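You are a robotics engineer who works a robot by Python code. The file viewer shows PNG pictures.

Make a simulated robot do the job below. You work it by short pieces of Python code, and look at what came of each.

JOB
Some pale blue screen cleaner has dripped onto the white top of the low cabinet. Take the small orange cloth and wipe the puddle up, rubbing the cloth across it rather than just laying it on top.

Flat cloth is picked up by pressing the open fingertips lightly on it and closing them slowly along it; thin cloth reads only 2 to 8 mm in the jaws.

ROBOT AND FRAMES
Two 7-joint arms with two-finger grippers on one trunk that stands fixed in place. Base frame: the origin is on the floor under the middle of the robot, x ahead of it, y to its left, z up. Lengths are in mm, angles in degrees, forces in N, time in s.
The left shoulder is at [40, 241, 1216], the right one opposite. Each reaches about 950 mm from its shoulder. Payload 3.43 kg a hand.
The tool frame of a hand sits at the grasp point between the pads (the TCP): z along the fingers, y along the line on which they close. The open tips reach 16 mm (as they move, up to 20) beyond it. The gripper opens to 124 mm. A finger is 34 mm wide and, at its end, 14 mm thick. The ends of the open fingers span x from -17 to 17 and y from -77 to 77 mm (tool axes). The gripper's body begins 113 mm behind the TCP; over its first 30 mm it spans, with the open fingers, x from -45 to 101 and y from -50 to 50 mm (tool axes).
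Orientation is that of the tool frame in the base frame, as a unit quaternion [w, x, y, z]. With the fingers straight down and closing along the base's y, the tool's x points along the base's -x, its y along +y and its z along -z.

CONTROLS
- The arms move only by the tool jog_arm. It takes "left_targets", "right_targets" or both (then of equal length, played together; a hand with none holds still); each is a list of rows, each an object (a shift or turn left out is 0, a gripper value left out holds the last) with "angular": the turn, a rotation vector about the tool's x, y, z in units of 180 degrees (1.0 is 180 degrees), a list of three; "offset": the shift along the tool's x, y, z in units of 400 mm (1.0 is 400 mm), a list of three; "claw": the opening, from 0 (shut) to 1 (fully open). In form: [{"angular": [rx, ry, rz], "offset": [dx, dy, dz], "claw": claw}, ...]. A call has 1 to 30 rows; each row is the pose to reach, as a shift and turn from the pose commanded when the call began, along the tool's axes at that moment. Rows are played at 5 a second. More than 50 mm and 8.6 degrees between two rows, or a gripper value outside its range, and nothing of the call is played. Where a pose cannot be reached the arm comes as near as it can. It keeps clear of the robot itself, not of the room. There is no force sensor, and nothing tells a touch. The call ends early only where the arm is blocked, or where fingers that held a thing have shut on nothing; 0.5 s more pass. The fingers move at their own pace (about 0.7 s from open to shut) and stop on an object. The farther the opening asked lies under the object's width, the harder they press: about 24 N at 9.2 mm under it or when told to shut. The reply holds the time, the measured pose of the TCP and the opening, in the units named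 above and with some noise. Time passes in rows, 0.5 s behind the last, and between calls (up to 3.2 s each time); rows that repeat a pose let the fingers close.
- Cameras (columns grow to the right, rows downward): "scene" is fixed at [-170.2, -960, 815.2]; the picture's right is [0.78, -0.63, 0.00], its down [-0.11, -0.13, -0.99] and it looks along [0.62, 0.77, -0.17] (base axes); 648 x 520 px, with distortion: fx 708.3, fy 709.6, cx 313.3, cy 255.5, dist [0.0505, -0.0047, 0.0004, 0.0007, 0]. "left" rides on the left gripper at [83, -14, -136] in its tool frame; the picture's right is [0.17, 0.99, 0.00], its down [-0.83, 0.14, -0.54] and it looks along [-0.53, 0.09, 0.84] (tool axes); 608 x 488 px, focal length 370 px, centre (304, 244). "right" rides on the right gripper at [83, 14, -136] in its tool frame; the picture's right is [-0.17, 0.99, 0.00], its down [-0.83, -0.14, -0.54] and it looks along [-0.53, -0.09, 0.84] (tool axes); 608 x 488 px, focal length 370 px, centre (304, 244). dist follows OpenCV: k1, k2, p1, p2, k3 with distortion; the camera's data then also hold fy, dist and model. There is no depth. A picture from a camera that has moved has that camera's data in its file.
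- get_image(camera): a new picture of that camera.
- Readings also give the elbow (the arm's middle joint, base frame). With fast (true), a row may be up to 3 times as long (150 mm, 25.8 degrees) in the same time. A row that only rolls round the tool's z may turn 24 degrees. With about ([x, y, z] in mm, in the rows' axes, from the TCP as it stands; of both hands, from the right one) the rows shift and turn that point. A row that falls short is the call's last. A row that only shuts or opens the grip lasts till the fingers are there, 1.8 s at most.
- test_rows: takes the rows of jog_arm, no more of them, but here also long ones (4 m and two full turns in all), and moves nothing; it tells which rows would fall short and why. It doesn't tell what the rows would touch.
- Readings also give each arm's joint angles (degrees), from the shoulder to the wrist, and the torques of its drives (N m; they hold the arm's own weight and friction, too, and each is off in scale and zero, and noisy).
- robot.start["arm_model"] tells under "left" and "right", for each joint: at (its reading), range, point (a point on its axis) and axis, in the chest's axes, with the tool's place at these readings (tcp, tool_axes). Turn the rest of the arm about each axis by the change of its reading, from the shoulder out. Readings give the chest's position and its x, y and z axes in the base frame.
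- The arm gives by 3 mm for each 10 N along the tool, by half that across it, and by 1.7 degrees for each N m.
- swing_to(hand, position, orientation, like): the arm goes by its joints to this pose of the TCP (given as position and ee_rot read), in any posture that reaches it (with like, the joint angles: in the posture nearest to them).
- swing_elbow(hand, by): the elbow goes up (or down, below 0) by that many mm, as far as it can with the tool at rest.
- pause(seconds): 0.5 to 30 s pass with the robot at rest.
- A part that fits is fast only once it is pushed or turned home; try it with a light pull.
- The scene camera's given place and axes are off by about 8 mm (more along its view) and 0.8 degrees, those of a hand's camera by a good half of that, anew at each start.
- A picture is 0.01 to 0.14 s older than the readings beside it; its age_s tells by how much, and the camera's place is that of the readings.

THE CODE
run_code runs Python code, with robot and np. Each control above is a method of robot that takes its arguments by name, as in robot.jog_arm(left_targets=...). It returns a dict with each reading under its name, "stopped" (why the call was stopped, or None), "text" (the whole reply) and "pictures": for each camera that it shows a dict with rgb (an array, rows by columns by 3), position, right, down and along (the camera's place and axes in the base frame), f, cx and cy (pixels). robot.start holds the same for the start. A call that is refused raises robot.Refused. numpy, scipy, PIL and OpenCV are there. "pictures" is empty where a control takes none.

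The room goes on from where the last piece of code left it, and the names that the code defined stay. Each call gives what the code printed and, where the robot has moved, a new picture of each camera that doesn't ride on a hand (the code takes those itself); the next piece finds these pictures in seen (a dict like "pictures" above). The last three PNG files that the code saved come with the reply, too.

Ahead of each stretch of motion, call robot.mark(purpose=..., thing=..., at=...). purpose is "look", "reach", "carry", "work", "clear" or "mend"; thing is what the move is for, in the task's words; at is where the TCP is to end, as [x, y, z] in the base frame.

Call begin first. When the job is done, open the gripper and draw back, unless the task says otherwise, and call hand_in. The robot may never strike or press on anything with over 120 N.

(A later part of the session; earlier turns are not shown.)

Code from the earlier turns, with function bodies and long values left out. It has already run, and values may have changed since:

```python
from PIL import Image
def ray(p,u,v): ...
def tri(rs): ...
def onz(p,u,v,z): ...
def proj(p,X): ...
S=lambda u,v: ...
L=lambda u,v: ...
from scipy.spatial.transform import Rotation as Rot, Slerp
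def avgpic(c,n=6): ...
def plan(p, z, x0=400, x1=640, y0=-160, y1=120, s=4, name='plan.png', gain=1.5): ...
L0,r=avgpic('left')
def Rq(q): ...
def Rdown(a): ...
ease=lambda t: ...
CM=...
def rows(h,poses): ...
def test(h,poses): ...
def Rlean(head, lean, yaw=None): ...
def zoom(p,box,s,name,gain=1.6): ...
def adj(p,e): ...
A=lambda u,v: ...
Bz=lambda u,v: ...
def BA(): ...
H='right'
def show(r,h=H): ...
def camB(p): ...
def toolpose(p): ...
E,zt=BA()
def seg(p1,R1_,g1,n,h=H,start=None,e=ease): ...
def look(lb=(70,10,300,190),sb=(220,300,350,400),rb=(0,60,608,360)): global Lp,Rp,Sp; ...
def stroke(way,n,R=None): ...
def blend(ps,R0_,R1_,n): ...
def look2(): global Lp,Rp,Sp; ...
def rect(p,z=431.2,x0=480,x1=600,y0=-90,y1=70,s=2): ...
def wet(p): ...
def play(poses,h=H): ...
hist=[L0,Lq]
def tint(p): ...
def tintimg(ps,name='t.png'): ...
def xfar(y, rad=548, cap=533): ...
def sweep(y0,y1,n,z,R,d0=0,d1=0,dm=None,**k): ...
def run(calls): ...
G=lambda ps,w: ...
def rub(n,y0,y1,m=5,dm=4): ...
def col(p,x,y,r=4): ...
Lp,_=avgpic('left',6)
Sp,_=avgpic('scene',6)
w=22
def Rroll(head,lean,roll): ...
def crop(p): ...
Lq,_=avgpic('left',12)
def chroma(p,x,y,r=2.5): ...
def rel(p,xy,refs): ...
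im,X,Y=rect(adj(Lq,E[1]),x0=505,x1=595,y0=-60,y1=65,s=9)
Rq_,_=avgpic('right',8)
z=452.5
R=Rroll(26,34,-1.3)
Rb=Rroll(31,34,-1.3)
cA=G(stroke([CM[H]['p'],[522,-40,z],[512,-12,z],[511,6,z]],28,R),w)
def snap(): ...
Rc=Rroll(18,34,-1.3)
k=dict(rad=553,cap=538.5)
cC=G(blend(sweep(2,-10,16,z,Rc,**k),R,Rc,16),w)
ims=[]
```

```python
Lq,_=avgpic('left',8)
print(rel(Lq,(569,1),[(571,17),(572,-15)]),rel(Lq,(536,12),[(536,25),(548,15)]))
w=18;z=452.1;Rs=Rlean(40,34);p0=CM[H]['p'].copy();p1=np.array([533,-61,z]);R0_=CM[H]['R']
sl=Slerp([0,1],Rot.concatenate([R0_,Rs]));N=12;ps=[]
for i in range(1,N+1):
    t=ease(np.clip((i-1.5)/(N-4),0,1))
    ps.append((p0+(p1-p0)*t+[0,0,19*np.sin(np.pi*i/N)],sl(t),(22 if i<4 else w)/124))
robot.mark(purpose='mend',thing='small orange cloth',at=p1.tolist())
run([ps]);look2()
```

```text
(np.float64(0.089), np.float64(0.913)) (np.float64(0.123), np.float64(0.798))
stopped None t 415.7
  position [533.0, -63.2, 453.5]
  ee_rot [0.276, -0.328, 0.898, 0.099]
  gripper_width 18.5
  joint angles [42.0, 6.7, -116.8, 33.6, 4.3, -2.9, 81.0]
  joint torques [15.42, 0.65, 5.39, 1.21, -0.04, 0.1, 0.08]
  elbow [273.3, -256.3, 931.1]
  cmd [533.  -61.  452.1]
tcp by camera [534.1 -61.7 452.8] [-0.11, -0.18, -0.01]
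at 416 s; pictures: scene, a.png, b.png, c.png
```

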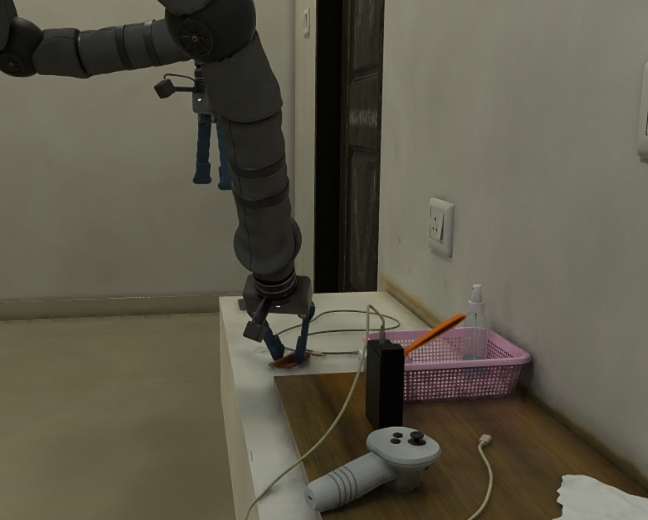

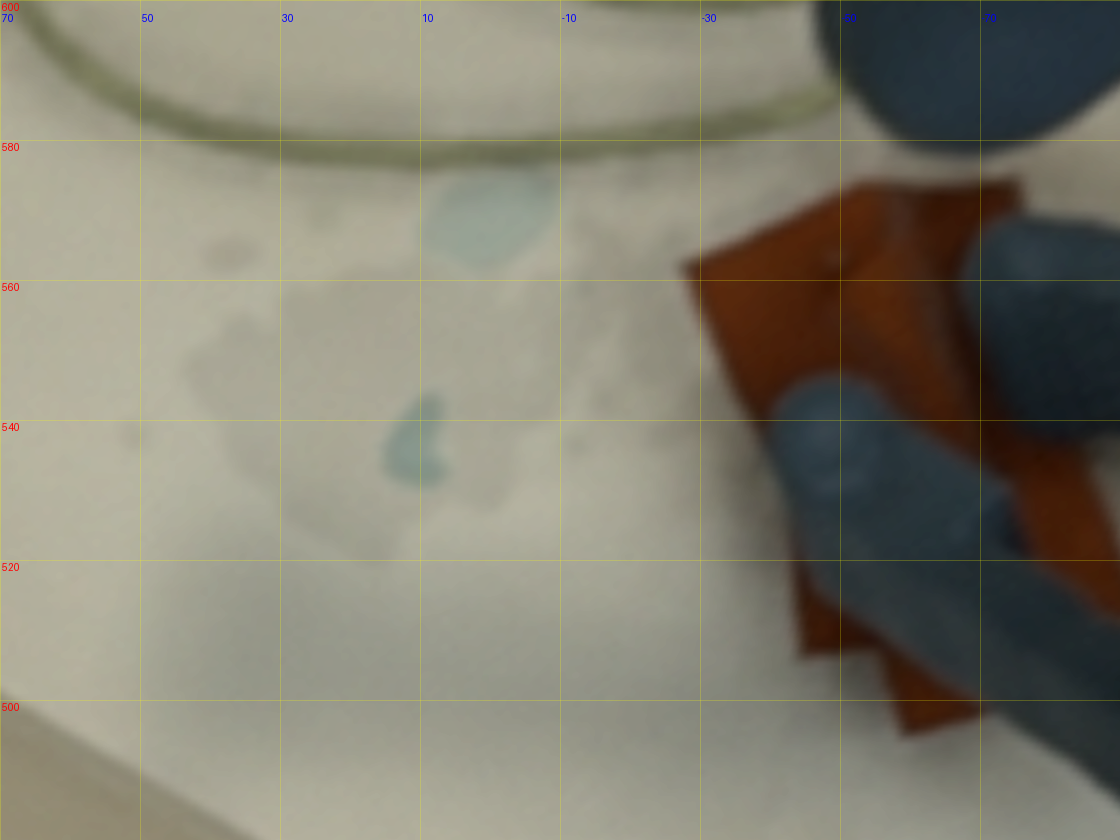

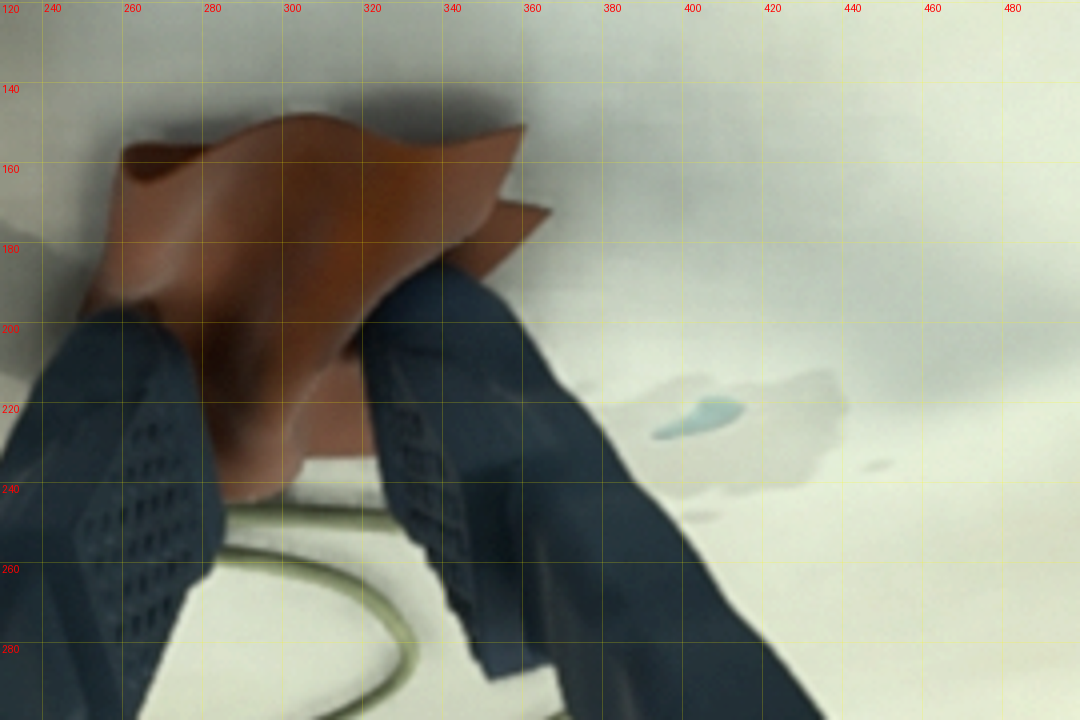

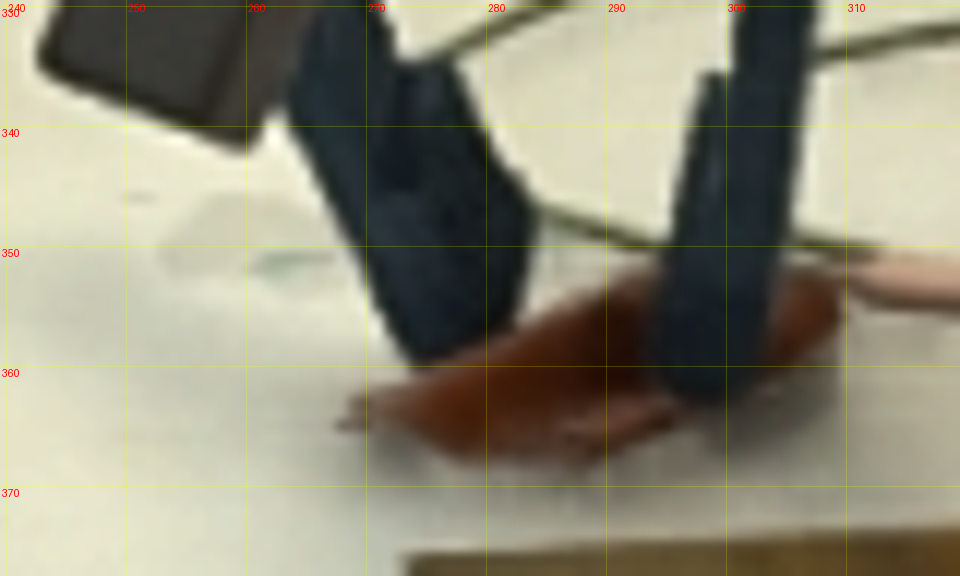

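```python
R=Rroll(22,34,-.5);k=dict(rad=550,cap=532);z=452.1
c1=G(blend(sweep(-61,24,26,z,R,dm=9,**k),CM[H]['R'],R,12),w)
c2=G(sweep(24,-12,30,z,R,**k),w)
robot.mark(purpose='work',thing='puddle of screen cleaner',at=c2[-1][0].tolist())
run([c1,c2]);look2()
zoom(Sp,(235,325,325,375),12,'c.png',1.6)
```

```text
stopped None t 421.2
  position [522.8, 22.7, 451.6]
  ee_rot [0.288, -0.183, 0.939, 0.049]
  gripper_width 18.3
  joint angles [35.7, -7.3, -106.8, 23.5, 11.8, -21.5, 88.1]
  joint torques [12.08, -4.3, 4.23, 2.66, -0.09, 0.71, -0.03]
  elbow [241.4, -166.1, 918.6]
  cmd [521.9  24.  452.1]
stopped None t 427.2
  position [533.4, -9.2, 452.8]
  ee_rot [0.289, -0.184, 0.938, 0.053]
  gripper_width 18.3
  joint angles [36.8, -2.1, -105.4, 28.5, 10.7, -20.8, 87.4]
  joint torques [11.97, 0.07, 3.96, 0.94, -0.02, -0.22, 0.02]
  elbow [251.4, -197.1, 917.5]
  cmd [532.  -12.  452.1]
tcp by camera [532.8  -9.2 452.1] [0.16, -0.12, 0.03]
at 427 s; pictures: scene, a.png, b.png, c.png
```

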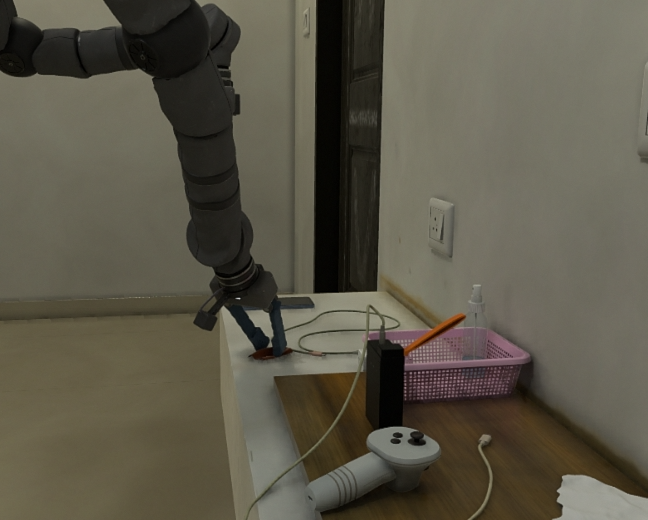

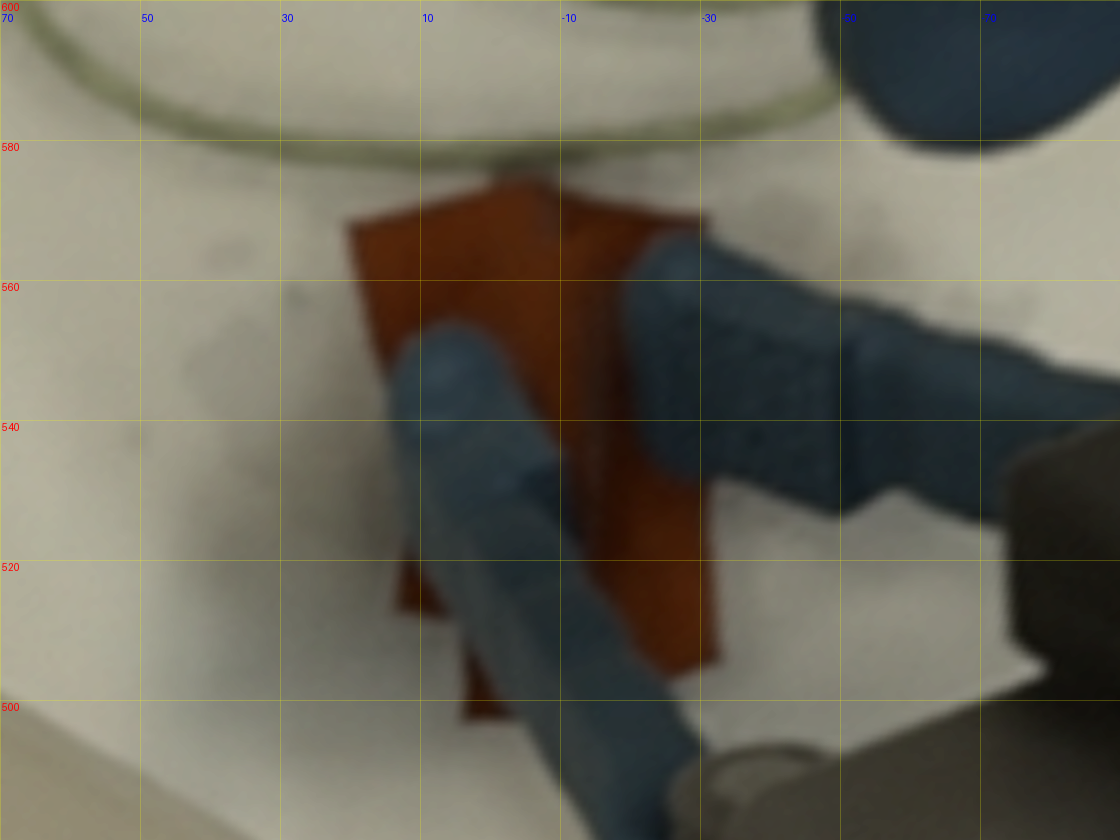

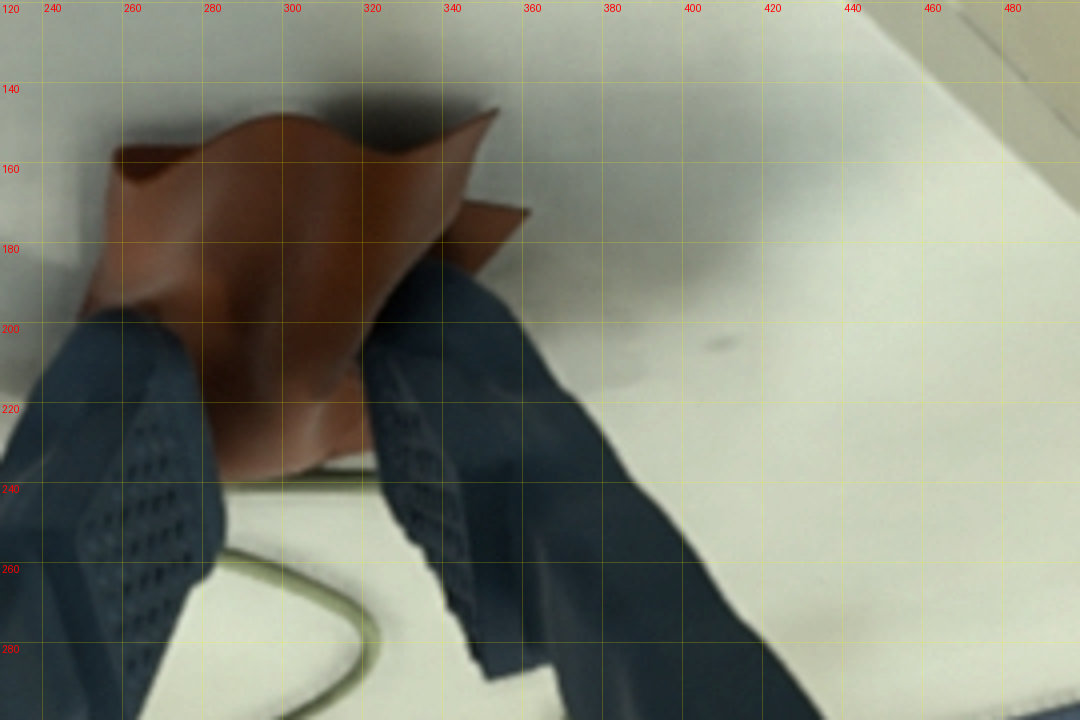

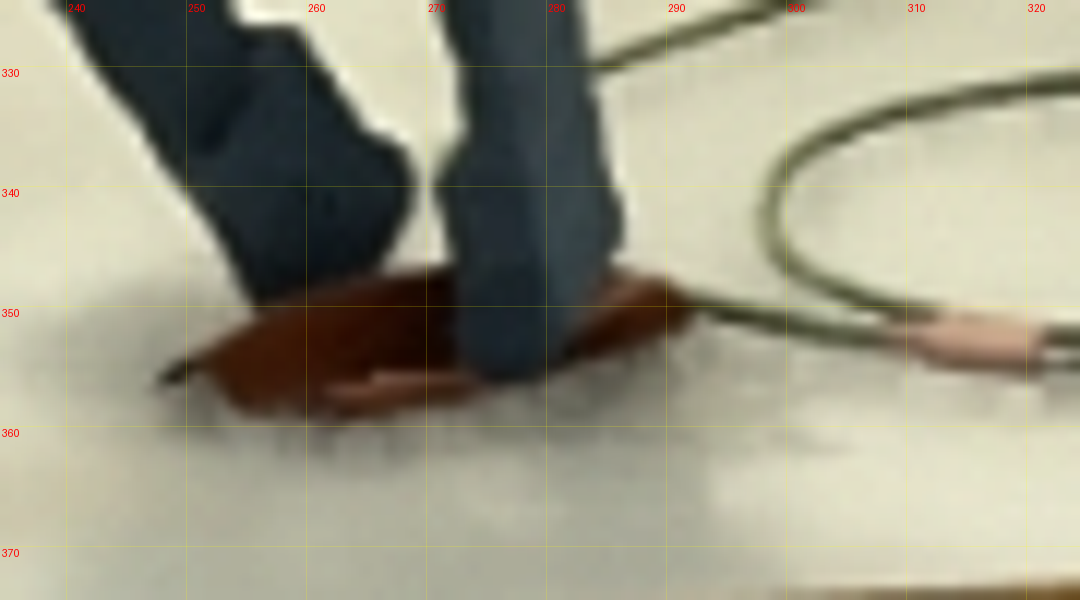

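```python
z=452.3;lin=lambda t:t
R2=Rroll(18,34,-.5)
c1=G(seg([535,-20,z],Rroll(20,34,-.5),0,30,e=lin),w)
robot.mark(purpose='work',thing='puddle of screen cleaner',at=[536,-31,z])
ims=[]
if run([c1]):
    snap()
    c2=G(seg([536,-31,z],R2,0,30,e=lin),w)
    if run([c2]):
        robot.pause(seconds=4);snap()
        c3=G(stroke([CM[H]['p'],[524,-22,z],[506,-8,z]],24,R2),w)
        robot.mark(purpose='work',thing='puddle of screen cleaner',at=c3[-1][0].tolist())
        run([c3]);robot.pause(seconds=8)
look2();wet(Lp)
Image.fromarray(np.hstack(ims)).save('c.png')
```

```text
stopped None t 433.7
  position [536.6, -19.9, 452.8]
  ee_rot [0.287, -0.168, 0.942, 0.048]
  gripper_width 18.3
  joint angles [36.9, -1.0, -104.2, 29.8, 11.9, -22.5, 87.5]
  joint torques [15.35, -2.15, 5.47, 2.38, -0.28, 0.16, -0.05]
  elbow [253.3, -205.5, 920.2]
  cmd [535.  -20.  452.3]
stopped None t 440.0
  position [537.6, -31.2, 452.4]
  ee_rot [0.289, -0.152, 0.944, 0.042]
  gripper_width 18.3
  joint angles [37.2, 0.1, -105.2, 31.1, 10.8, -23.9, 91.9]
  joint torques [12.67, -0.24, 5.4, 1.54, -0.28, -0.26, 0.03]
  elbow [255.7, -214.6, 916.9]
  cmd [536.  -31.  452.3]
stopped None t 448.9
  position [509.1, -11.2, 452.5]
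  ee_rot [0.29, -0.152, 0.944, 0.041]
  gripper_width 18.3
  joint angles [35.1, 1.5, -102.2, 38.2, 7.5, -31.3, 95.2]
  joint torques [11.17, -2.14, 5.19, 4.31, -0.1, 0.42, 0.0]
  elbow [242.4, -219.3, 911.8]
  cmd [506.   -8.  452.3]
tcp by camera [509.1  -9.7 452.2] [-0.28, -0.17, 0.18]
area 115.75 tint 0.091
at 457 s; pictures: scene, a.png, b.png, c.png
```

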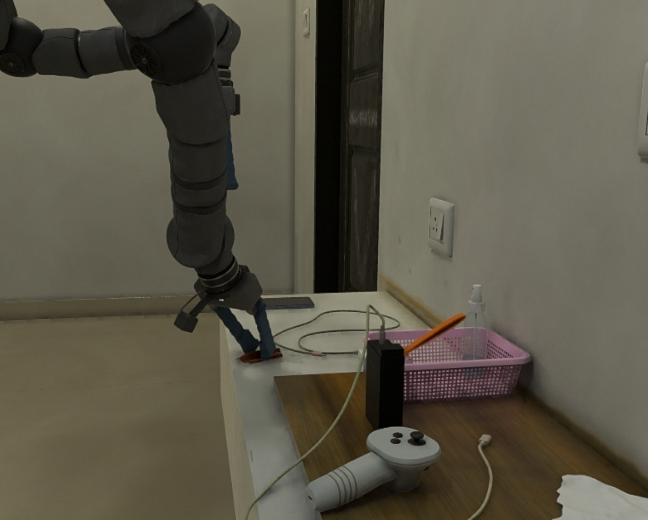

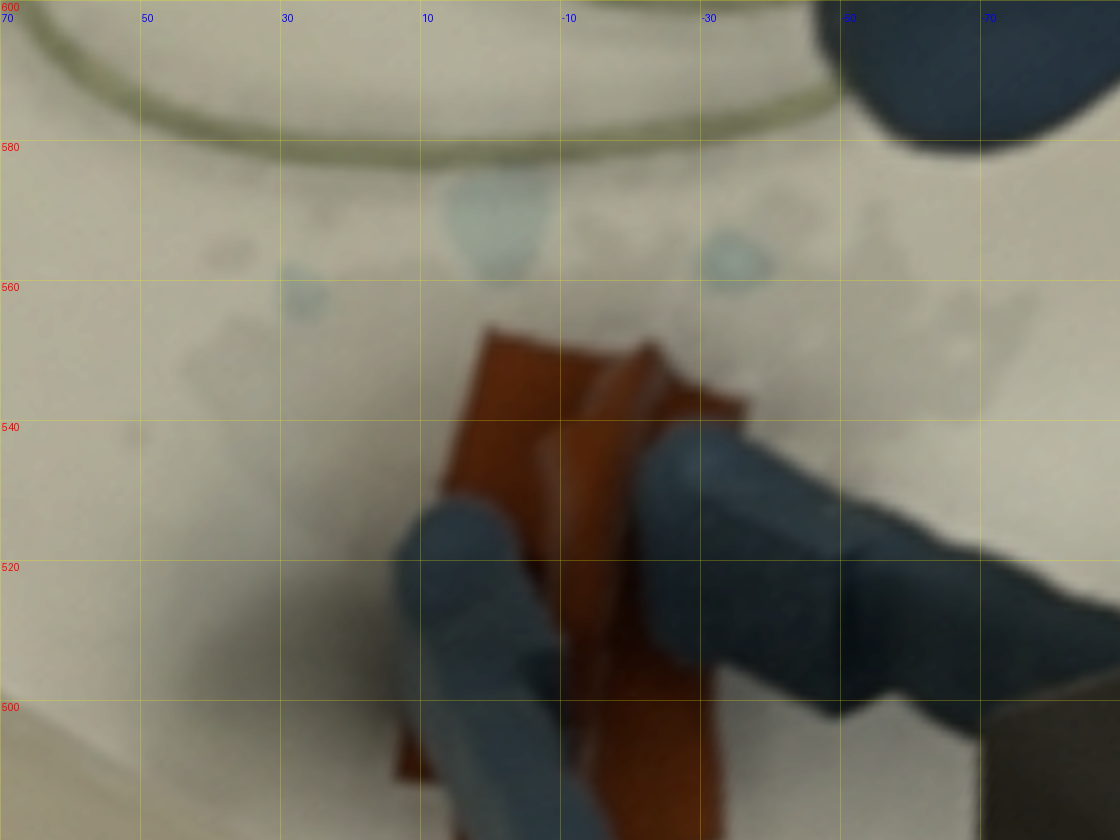

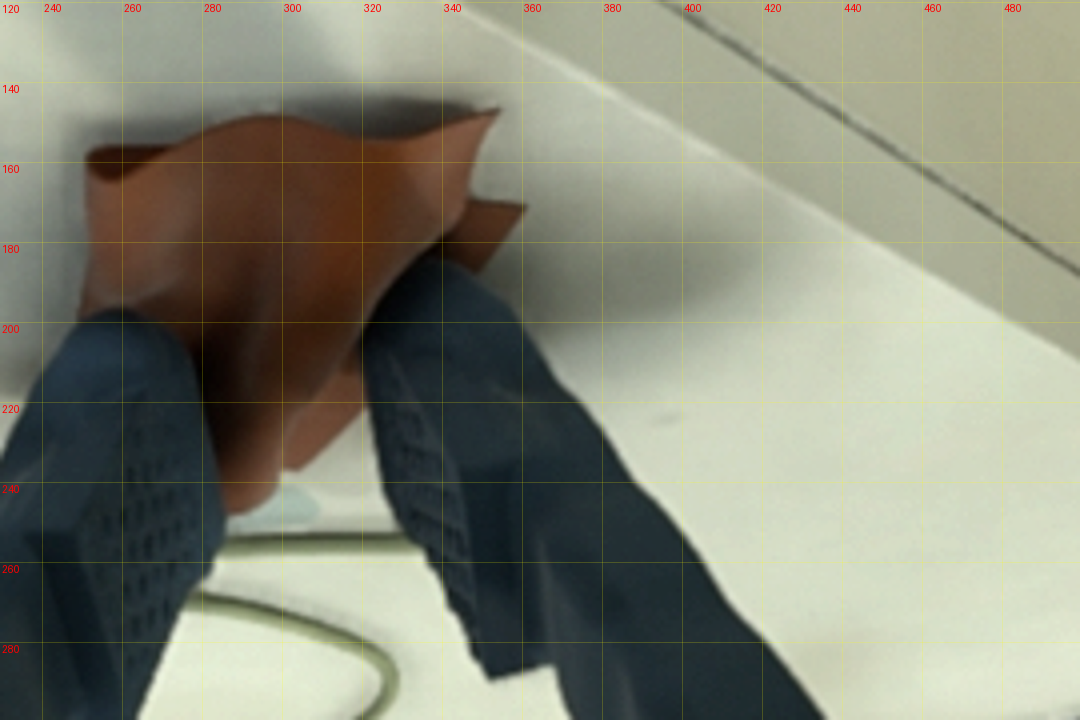

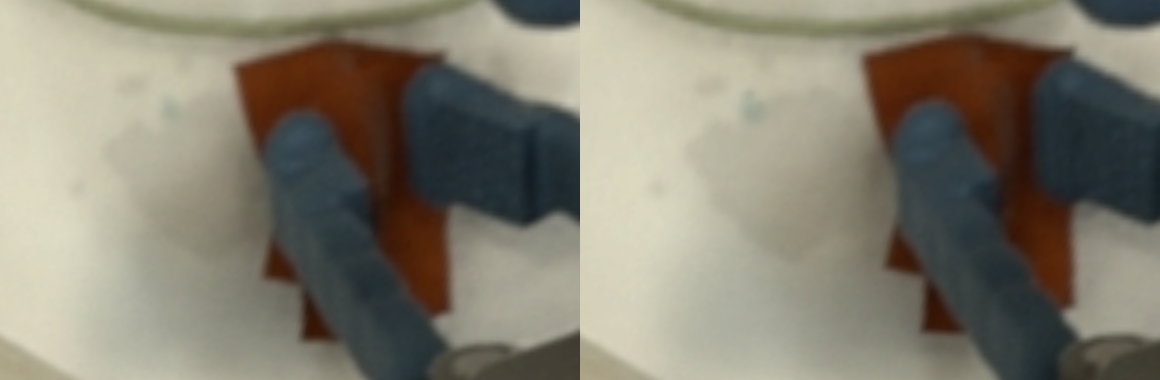

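```python
p1=np.array([503,-84,452.3]);Re=Rlean(9,34)
robot.mark(purpose='carry',thing='small orange cloth',at=p1.tolist())
if run([G(seg(p1,Re,0,22),w)]):
    p2=np.array([492,-100,520.])
    robot.mark(purpose='clear',thing='small orange cloth',at=p2.tolist())
    ps=[];N=8
    for i in range(1,N+1):
        t=ease(i/N);c=p1+[0,0,45]
        ps.append(((1-t)**2*p1+2*t*(1-t)*c+t*t*p2,Re,(w+(60-w)*np.clip((i-4)/4,0,1))/124))
    run([ps])
Lp,_=avgpic('left',10);Rp,_=avgpic('right',4);wet(Lp)
plan(adj(Lp,E[1]),431.2,x0=450,x1=610,y0=-140,y1=70,s=5,name='a.png')
zoom(Rp,(0,0,608,300),2,'b.png');tintimg([L0,Lp])
```

```text
stopped None t 461.6
  position [503.9, -84.8, 453.6]
  ee_rot [0.292, -0.074, 0.953, 0.022]
  gripper_width 18.0
  joint angles [33.4, 11.1, -97.6, 48.6, 5.5, -38.1, 103.2]
  joint torques [11.78, 0.45, 6.05, 2.97, -0.35, -0.24, 0.01]
  elbow [236.3, -280.8, 906.0]
  cmd [503.  -84.  452.3]
stopped None t 463.7
  position [491.6, -100.3, 519.4]
  ee_rot [0.292, -0.073, 0.953, 0.021]
  gripper_width 60.0
  joint angles [36.7, 22.9, -97.0, 73.5, 13.7, -53.3, 103.5]
  joint torques [13.44, 1.67, 9.36, 6.07, -0.58, -0.05, 0.0]
  elbow [247.2, -354.6, 933.6]
  cmd [ 492. -100.  520.]
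area 146.0 tint 0.09
at 464 s; pictures: scene, a.png, b.png, t.png
```

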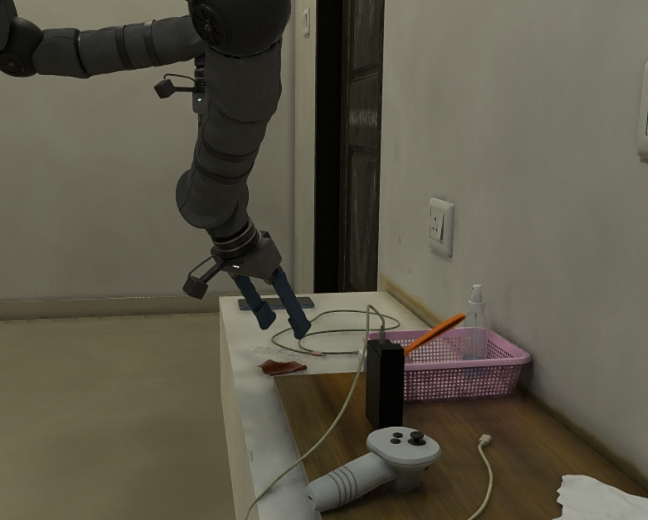

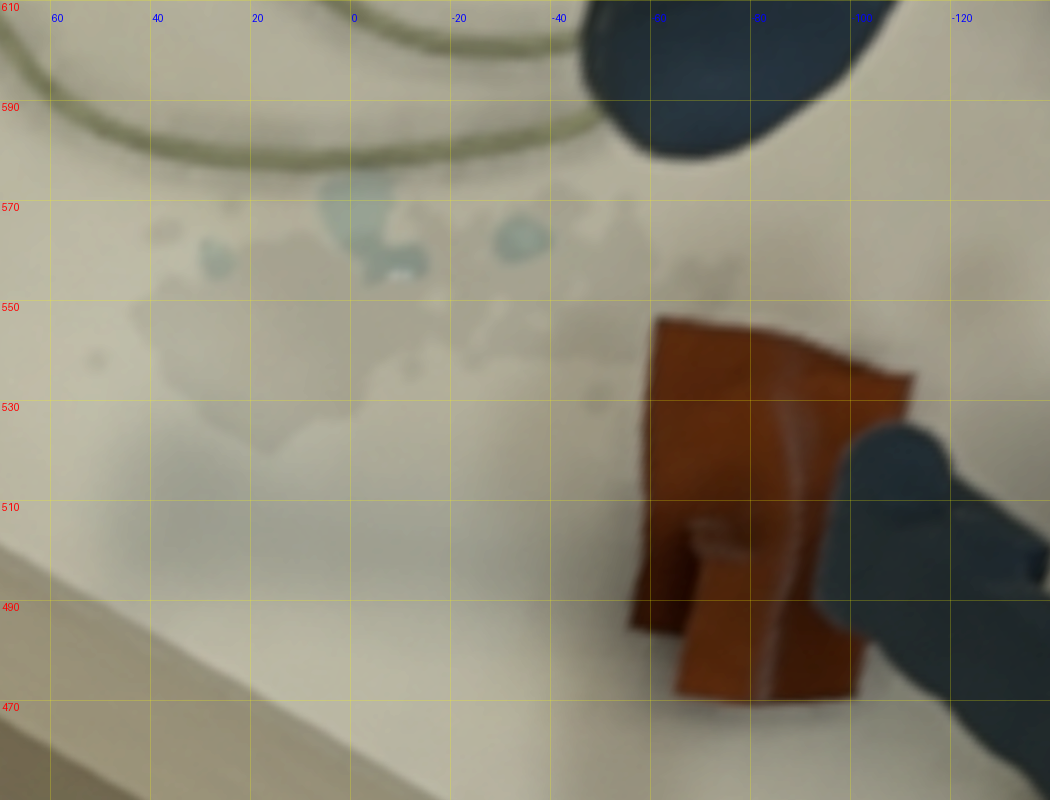

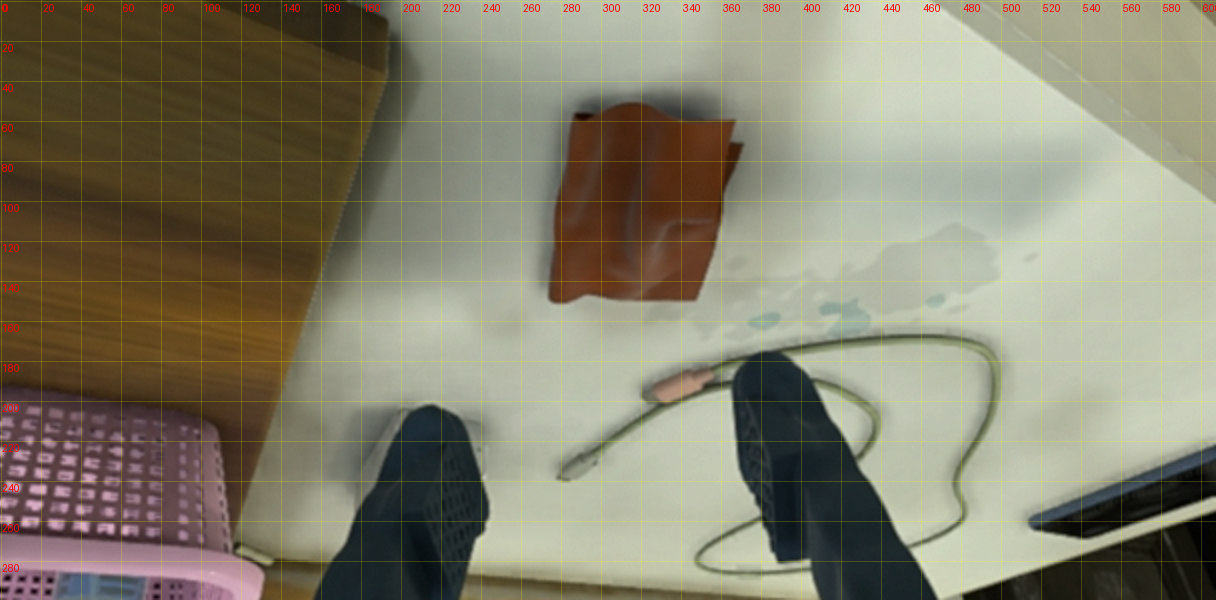

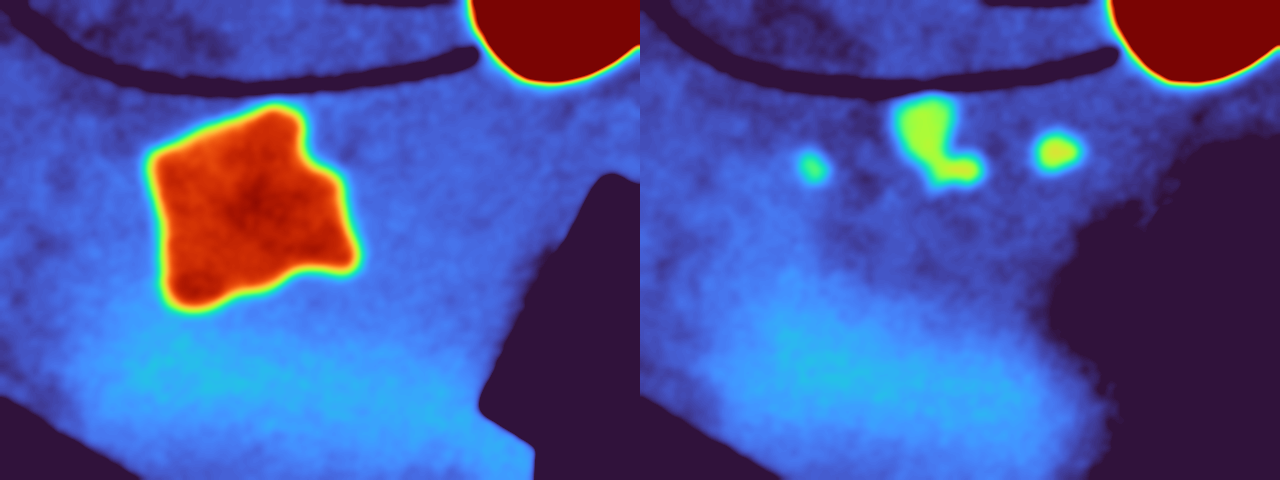

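```python
def crop(p):
    im,X,Y=rect(adj(p,E[1]),x0=510,x1=590,y0=-85,y1=60,s=4);im=im/np.median(im[40:200,:20])*118;return np.clip((im-65)*3.6,0,255).astype(np.uint8)
ims=[crop(Lp)]
for s in [10,20,30]:
    robot.pause(seconds=s);p,_=avgpic('left',8);ims.append(crop(p));wet(p)
Image.fromarray(np.vstack([np.hstack(ims[i:i+2]) for i in (0,2)])).save('a.png')
```

```text
area 145.5 tint 0.09
area 148.0 tint 0.09
area 155.0 tint 0.091
at 524 s; pictures: scene, a.png
```

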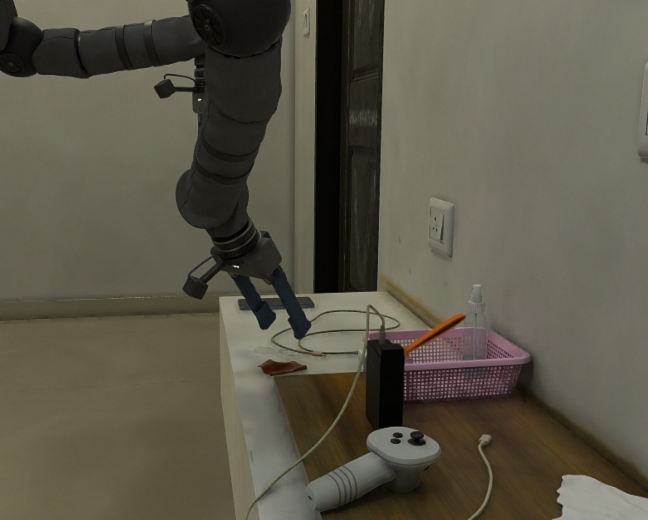

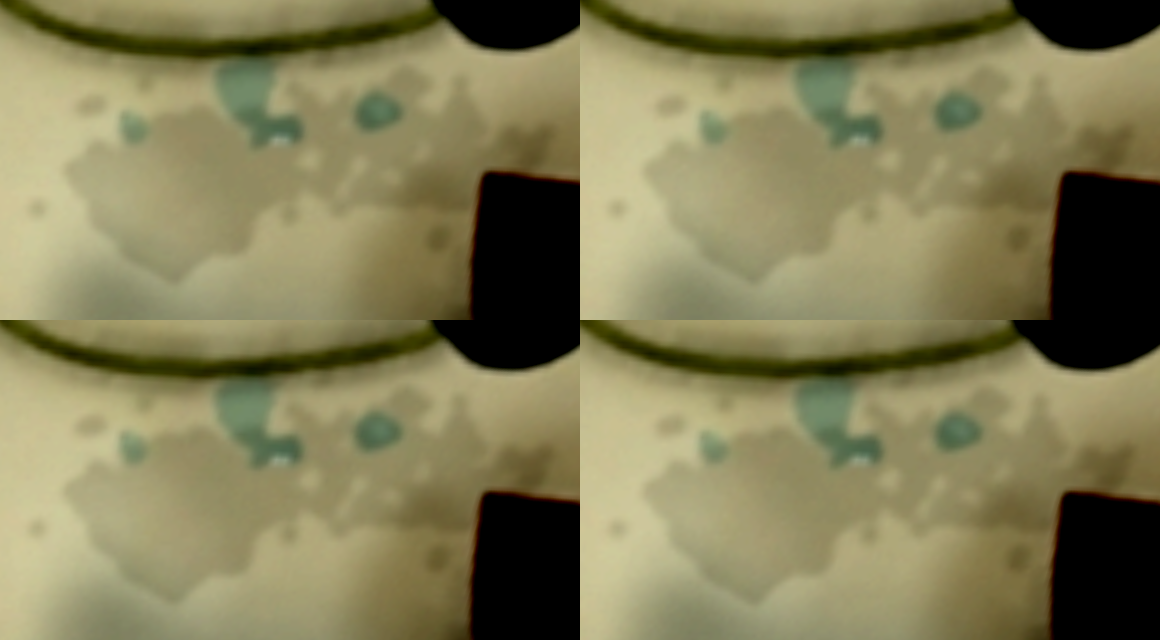

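```python
Rg2=Rlean(0,44);pg=np.array([509,-85.5,452.3]);w=18
p0=CM[H]['p'].copy();sl=Slerp([0,1],Rot.concatenate([CM[H]['R'],Rg2]));ps=[];N=11
for i in range(1,N+1):
    t=ease(i/N);c=pg+[0,0,45];s=ease(min(1,i/7))
    ps.append(((1-t)**2*p0+2*t*(1-t)*c+t*t*pg,sl(s),(60+(w-60)*min(1,i/4))/124))
ps+=[(pg,Rg2,v/124) for v in [14,10,6.5,3.2,0]]
robot.mark(purpose='reach',thing='small orange cloth',at=pg.tolist())
run([ps]);look(lb=(30,0,260,180),rb=(160,90,460,330))
```

```text
stopped None t 529.3
  position [510.6, -86.5, 452.9]
  ee_rot [0.375, 0.001, 0.927, -0.001]
  gripper_width 1.6
  joint angles [27.8, 6.0, -92.4, 40.5, -15.4, -44.7, 125.9]
  joint torques [9.86, -0.93, 5.2, 3.71, -0.26, 0.01, -0.02]
  elbow [210.7, -250.4, 890.1]
  cmd [509.  -85.5 452.3]
tcp by camera [509.8 -86.  451.1] [-0.15, 0.01, -0.12]
at 529 s; pictures: scene, a.png, b.png, c.png
```

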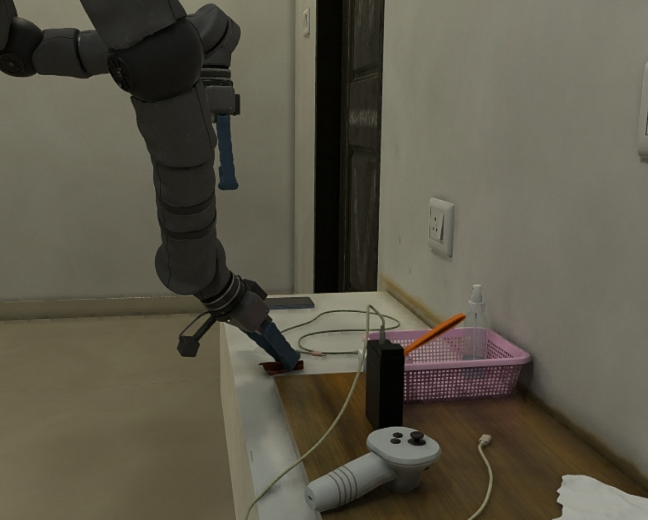

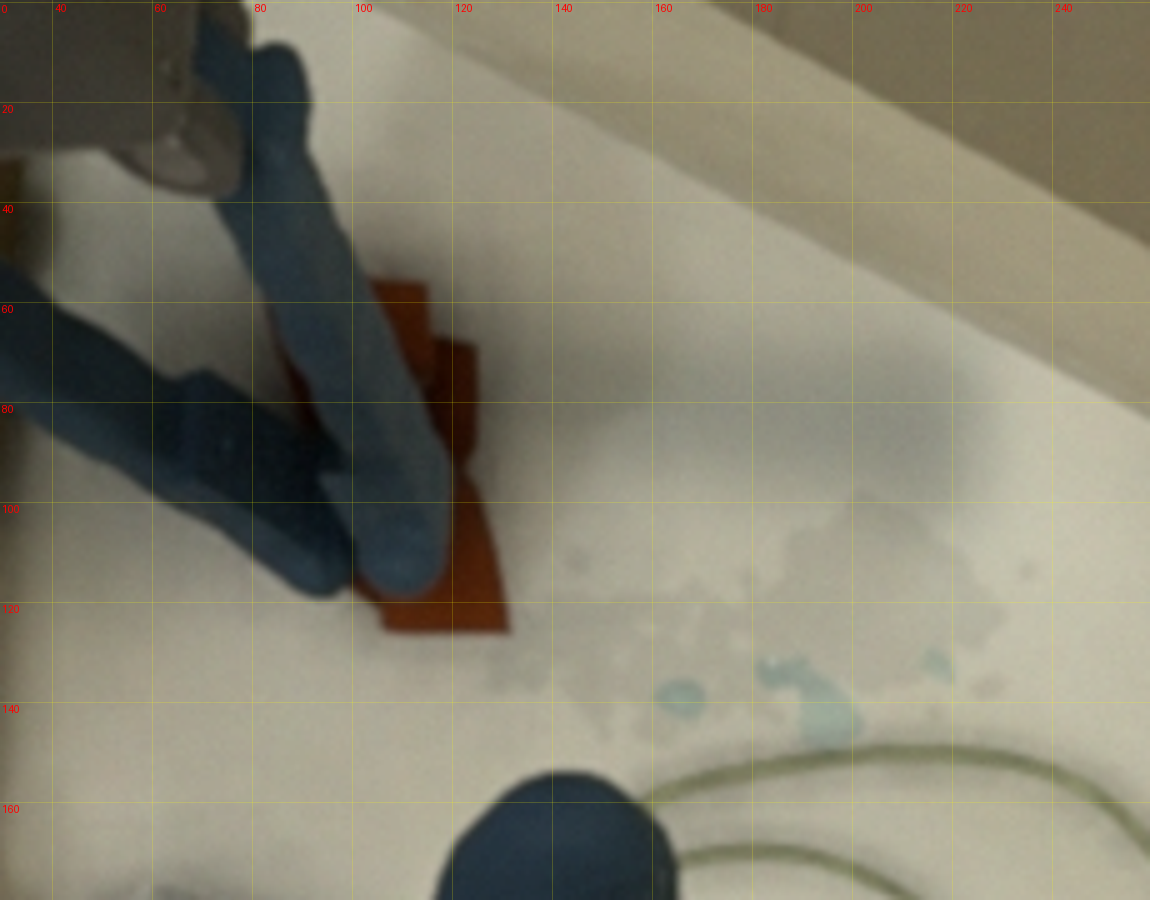

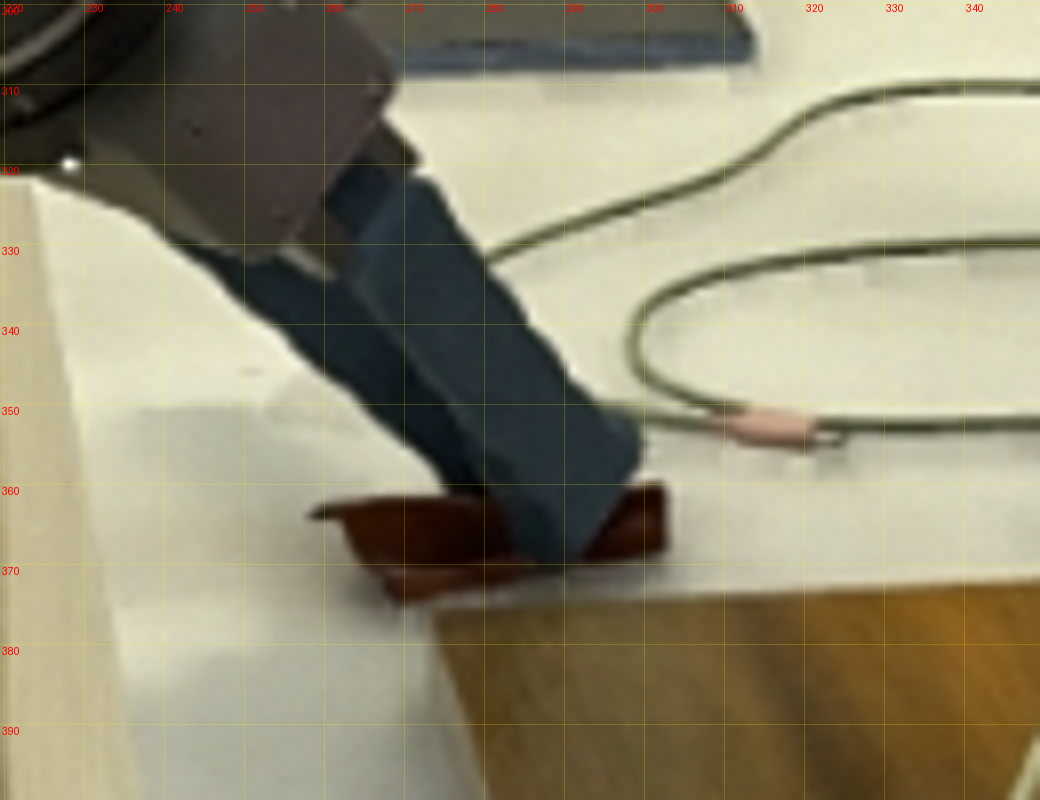

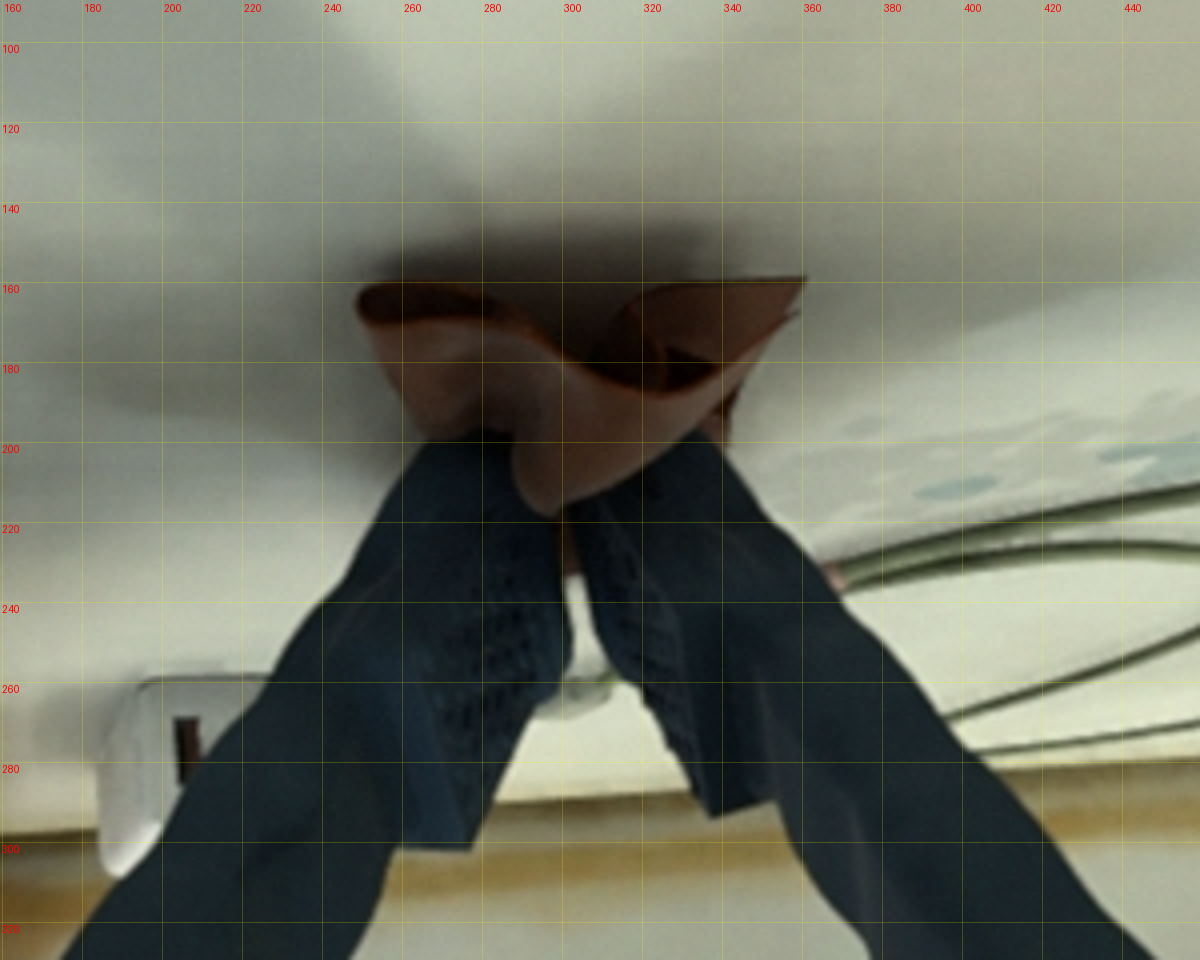

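```python
R=Rlean(20,33);p1=np.array([535,6,455.]);N=14
ps=[(p+[0,0,17*np.sin(np.pi*(i+1)/N)],Q,g) for i,(p,Q,g) in enumerate(seg(p1,R,0,N))]
robot.mark(purpose='carry',thing='small orange cloth',at=p1.tolist())
run([ps]);look2()
zoom(Sp,(235,325,325,380),12,'c.png',1.6)
```

```text
stopped None t 532.6
  position [535.5, 4.0, 454.4]
  ee_rot [0.281, -0.164, 0.944, 0.05]
  gripper_width 1.6
  joint angles [36.8, -5.6, -105.4, 24.1, 16.7, -21.0, 84.0]
  joint torques [14.39, -3.82, 4.78, 1.86, -0.28, 0.22, -0.05]
  elbow [251.9, -175.9, 921.1]
  cmd [535.   6. 455.]
tcp by camera [535.7   4.3 454.2] [-0.03, -0.11, -0.22]
at 533 s; pictures: scene, a.png, b.png, c.png
```

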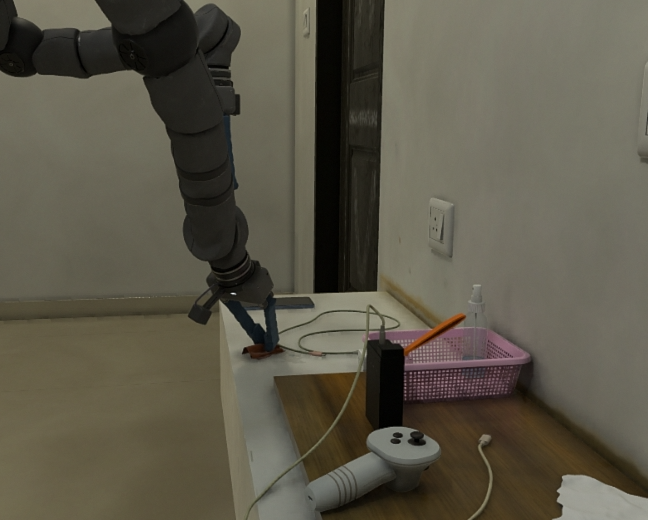

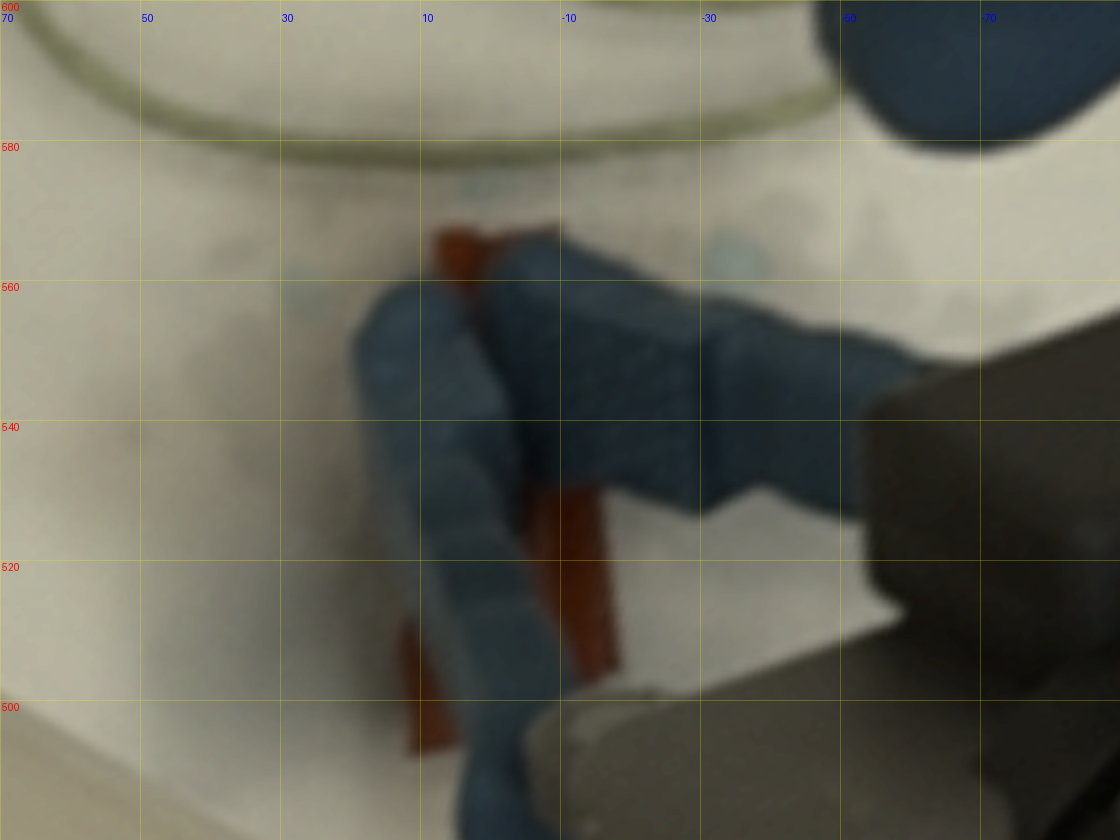

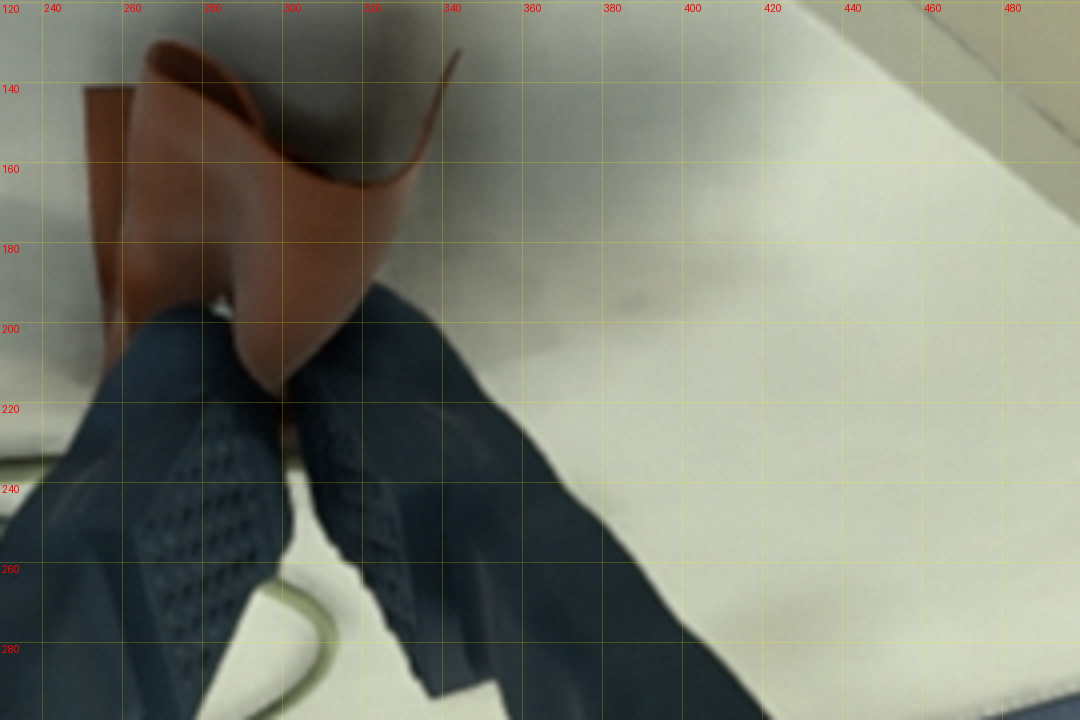

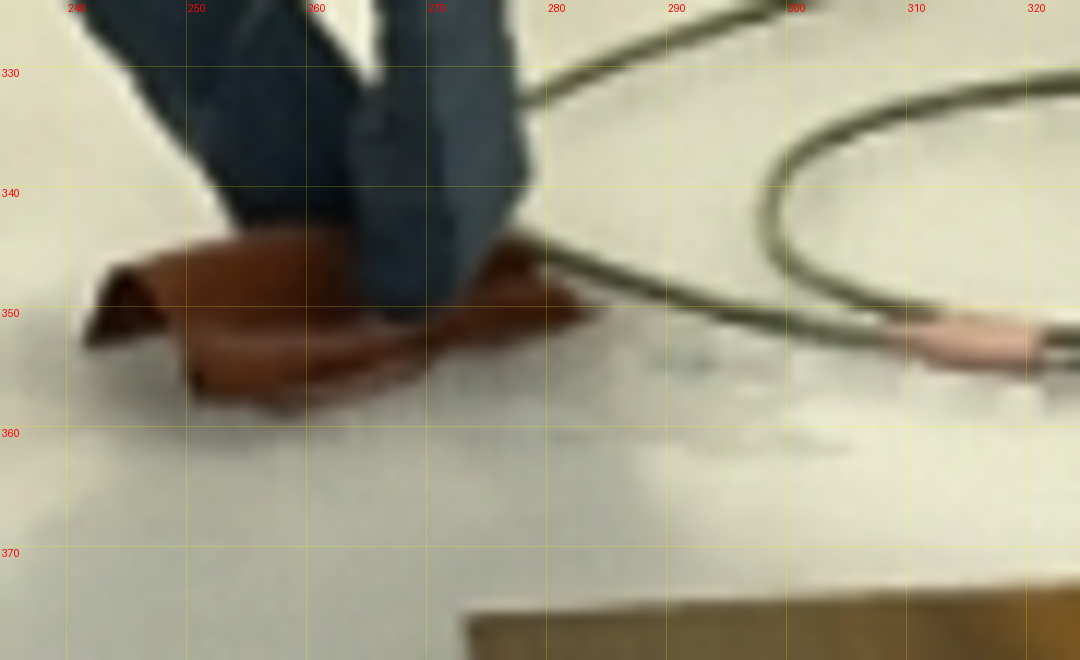

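```python
z=454;k=dict(rad=558,cap=540.5);R0_=CM[H]['R'];Rb=Rlean(28,33);R=Rlean(24,33)
c1=blend(stroke([CM[H]['p'],[535.5,14,z],[xfar(30,**k),30,z]],12,Rb),R0_,Rb,10)+blend(sweep(30,2,18,z,R,**k),Rb,R,18)
c2=sweep(2,-30,16,z,R,**k)+sweep(-30,8,14,z,R,**k)
robot.mark(purpose='work',thing='puddle of screen cleaner',at=c2[-1][0].tolist())
ims=[]
if run([c1]):
    snap();run([c2]);snap();robot.pause(seconds=3)
look2();wet(Lp)
Image.fromarray(np.hstack(ims)).save('c.png')
```

```text
stopped None t 540.0
  position [542.0, 2.4, 453.4]
  ee_rot [0.277, -0.201, 0.938, 0.058]
  gripper_width 1.6
  joint angles [37.3, -6.0, -106.9, 21.0, 22.6, -15.4, 73.3]
  joint torques [14.76, -3.51, 4.36, 2.14, -0.35, 0.38, -0.07]
  elbow [255.9, -174.3, 923.1]
  cmd [539.8   2.  454. ]
stopped None t 546.2
  position [539.1, 7.0, 454.0]
  ee_rot [0.277, -0.2, 0.938, 0.057]
  gripper_width 1.6
  joint angles [37.4, -7.5, -110.3, 19.3, 23.8, -14.8, 75.2]
  joint torques [15.02, -3.5, 5.1, 1.22, -0.37, 0.29, 0.03]
  elbow [252.8, -165.7, 921.1]
  cmd [538.5   8.  454. ]
tcp by camera [538.    6.2 452.9] [-0.24, -0.05, 0.12]
area 11.5 tint 0.105
at 550 s; pictures: scene, a.png, b.png, c.png
```

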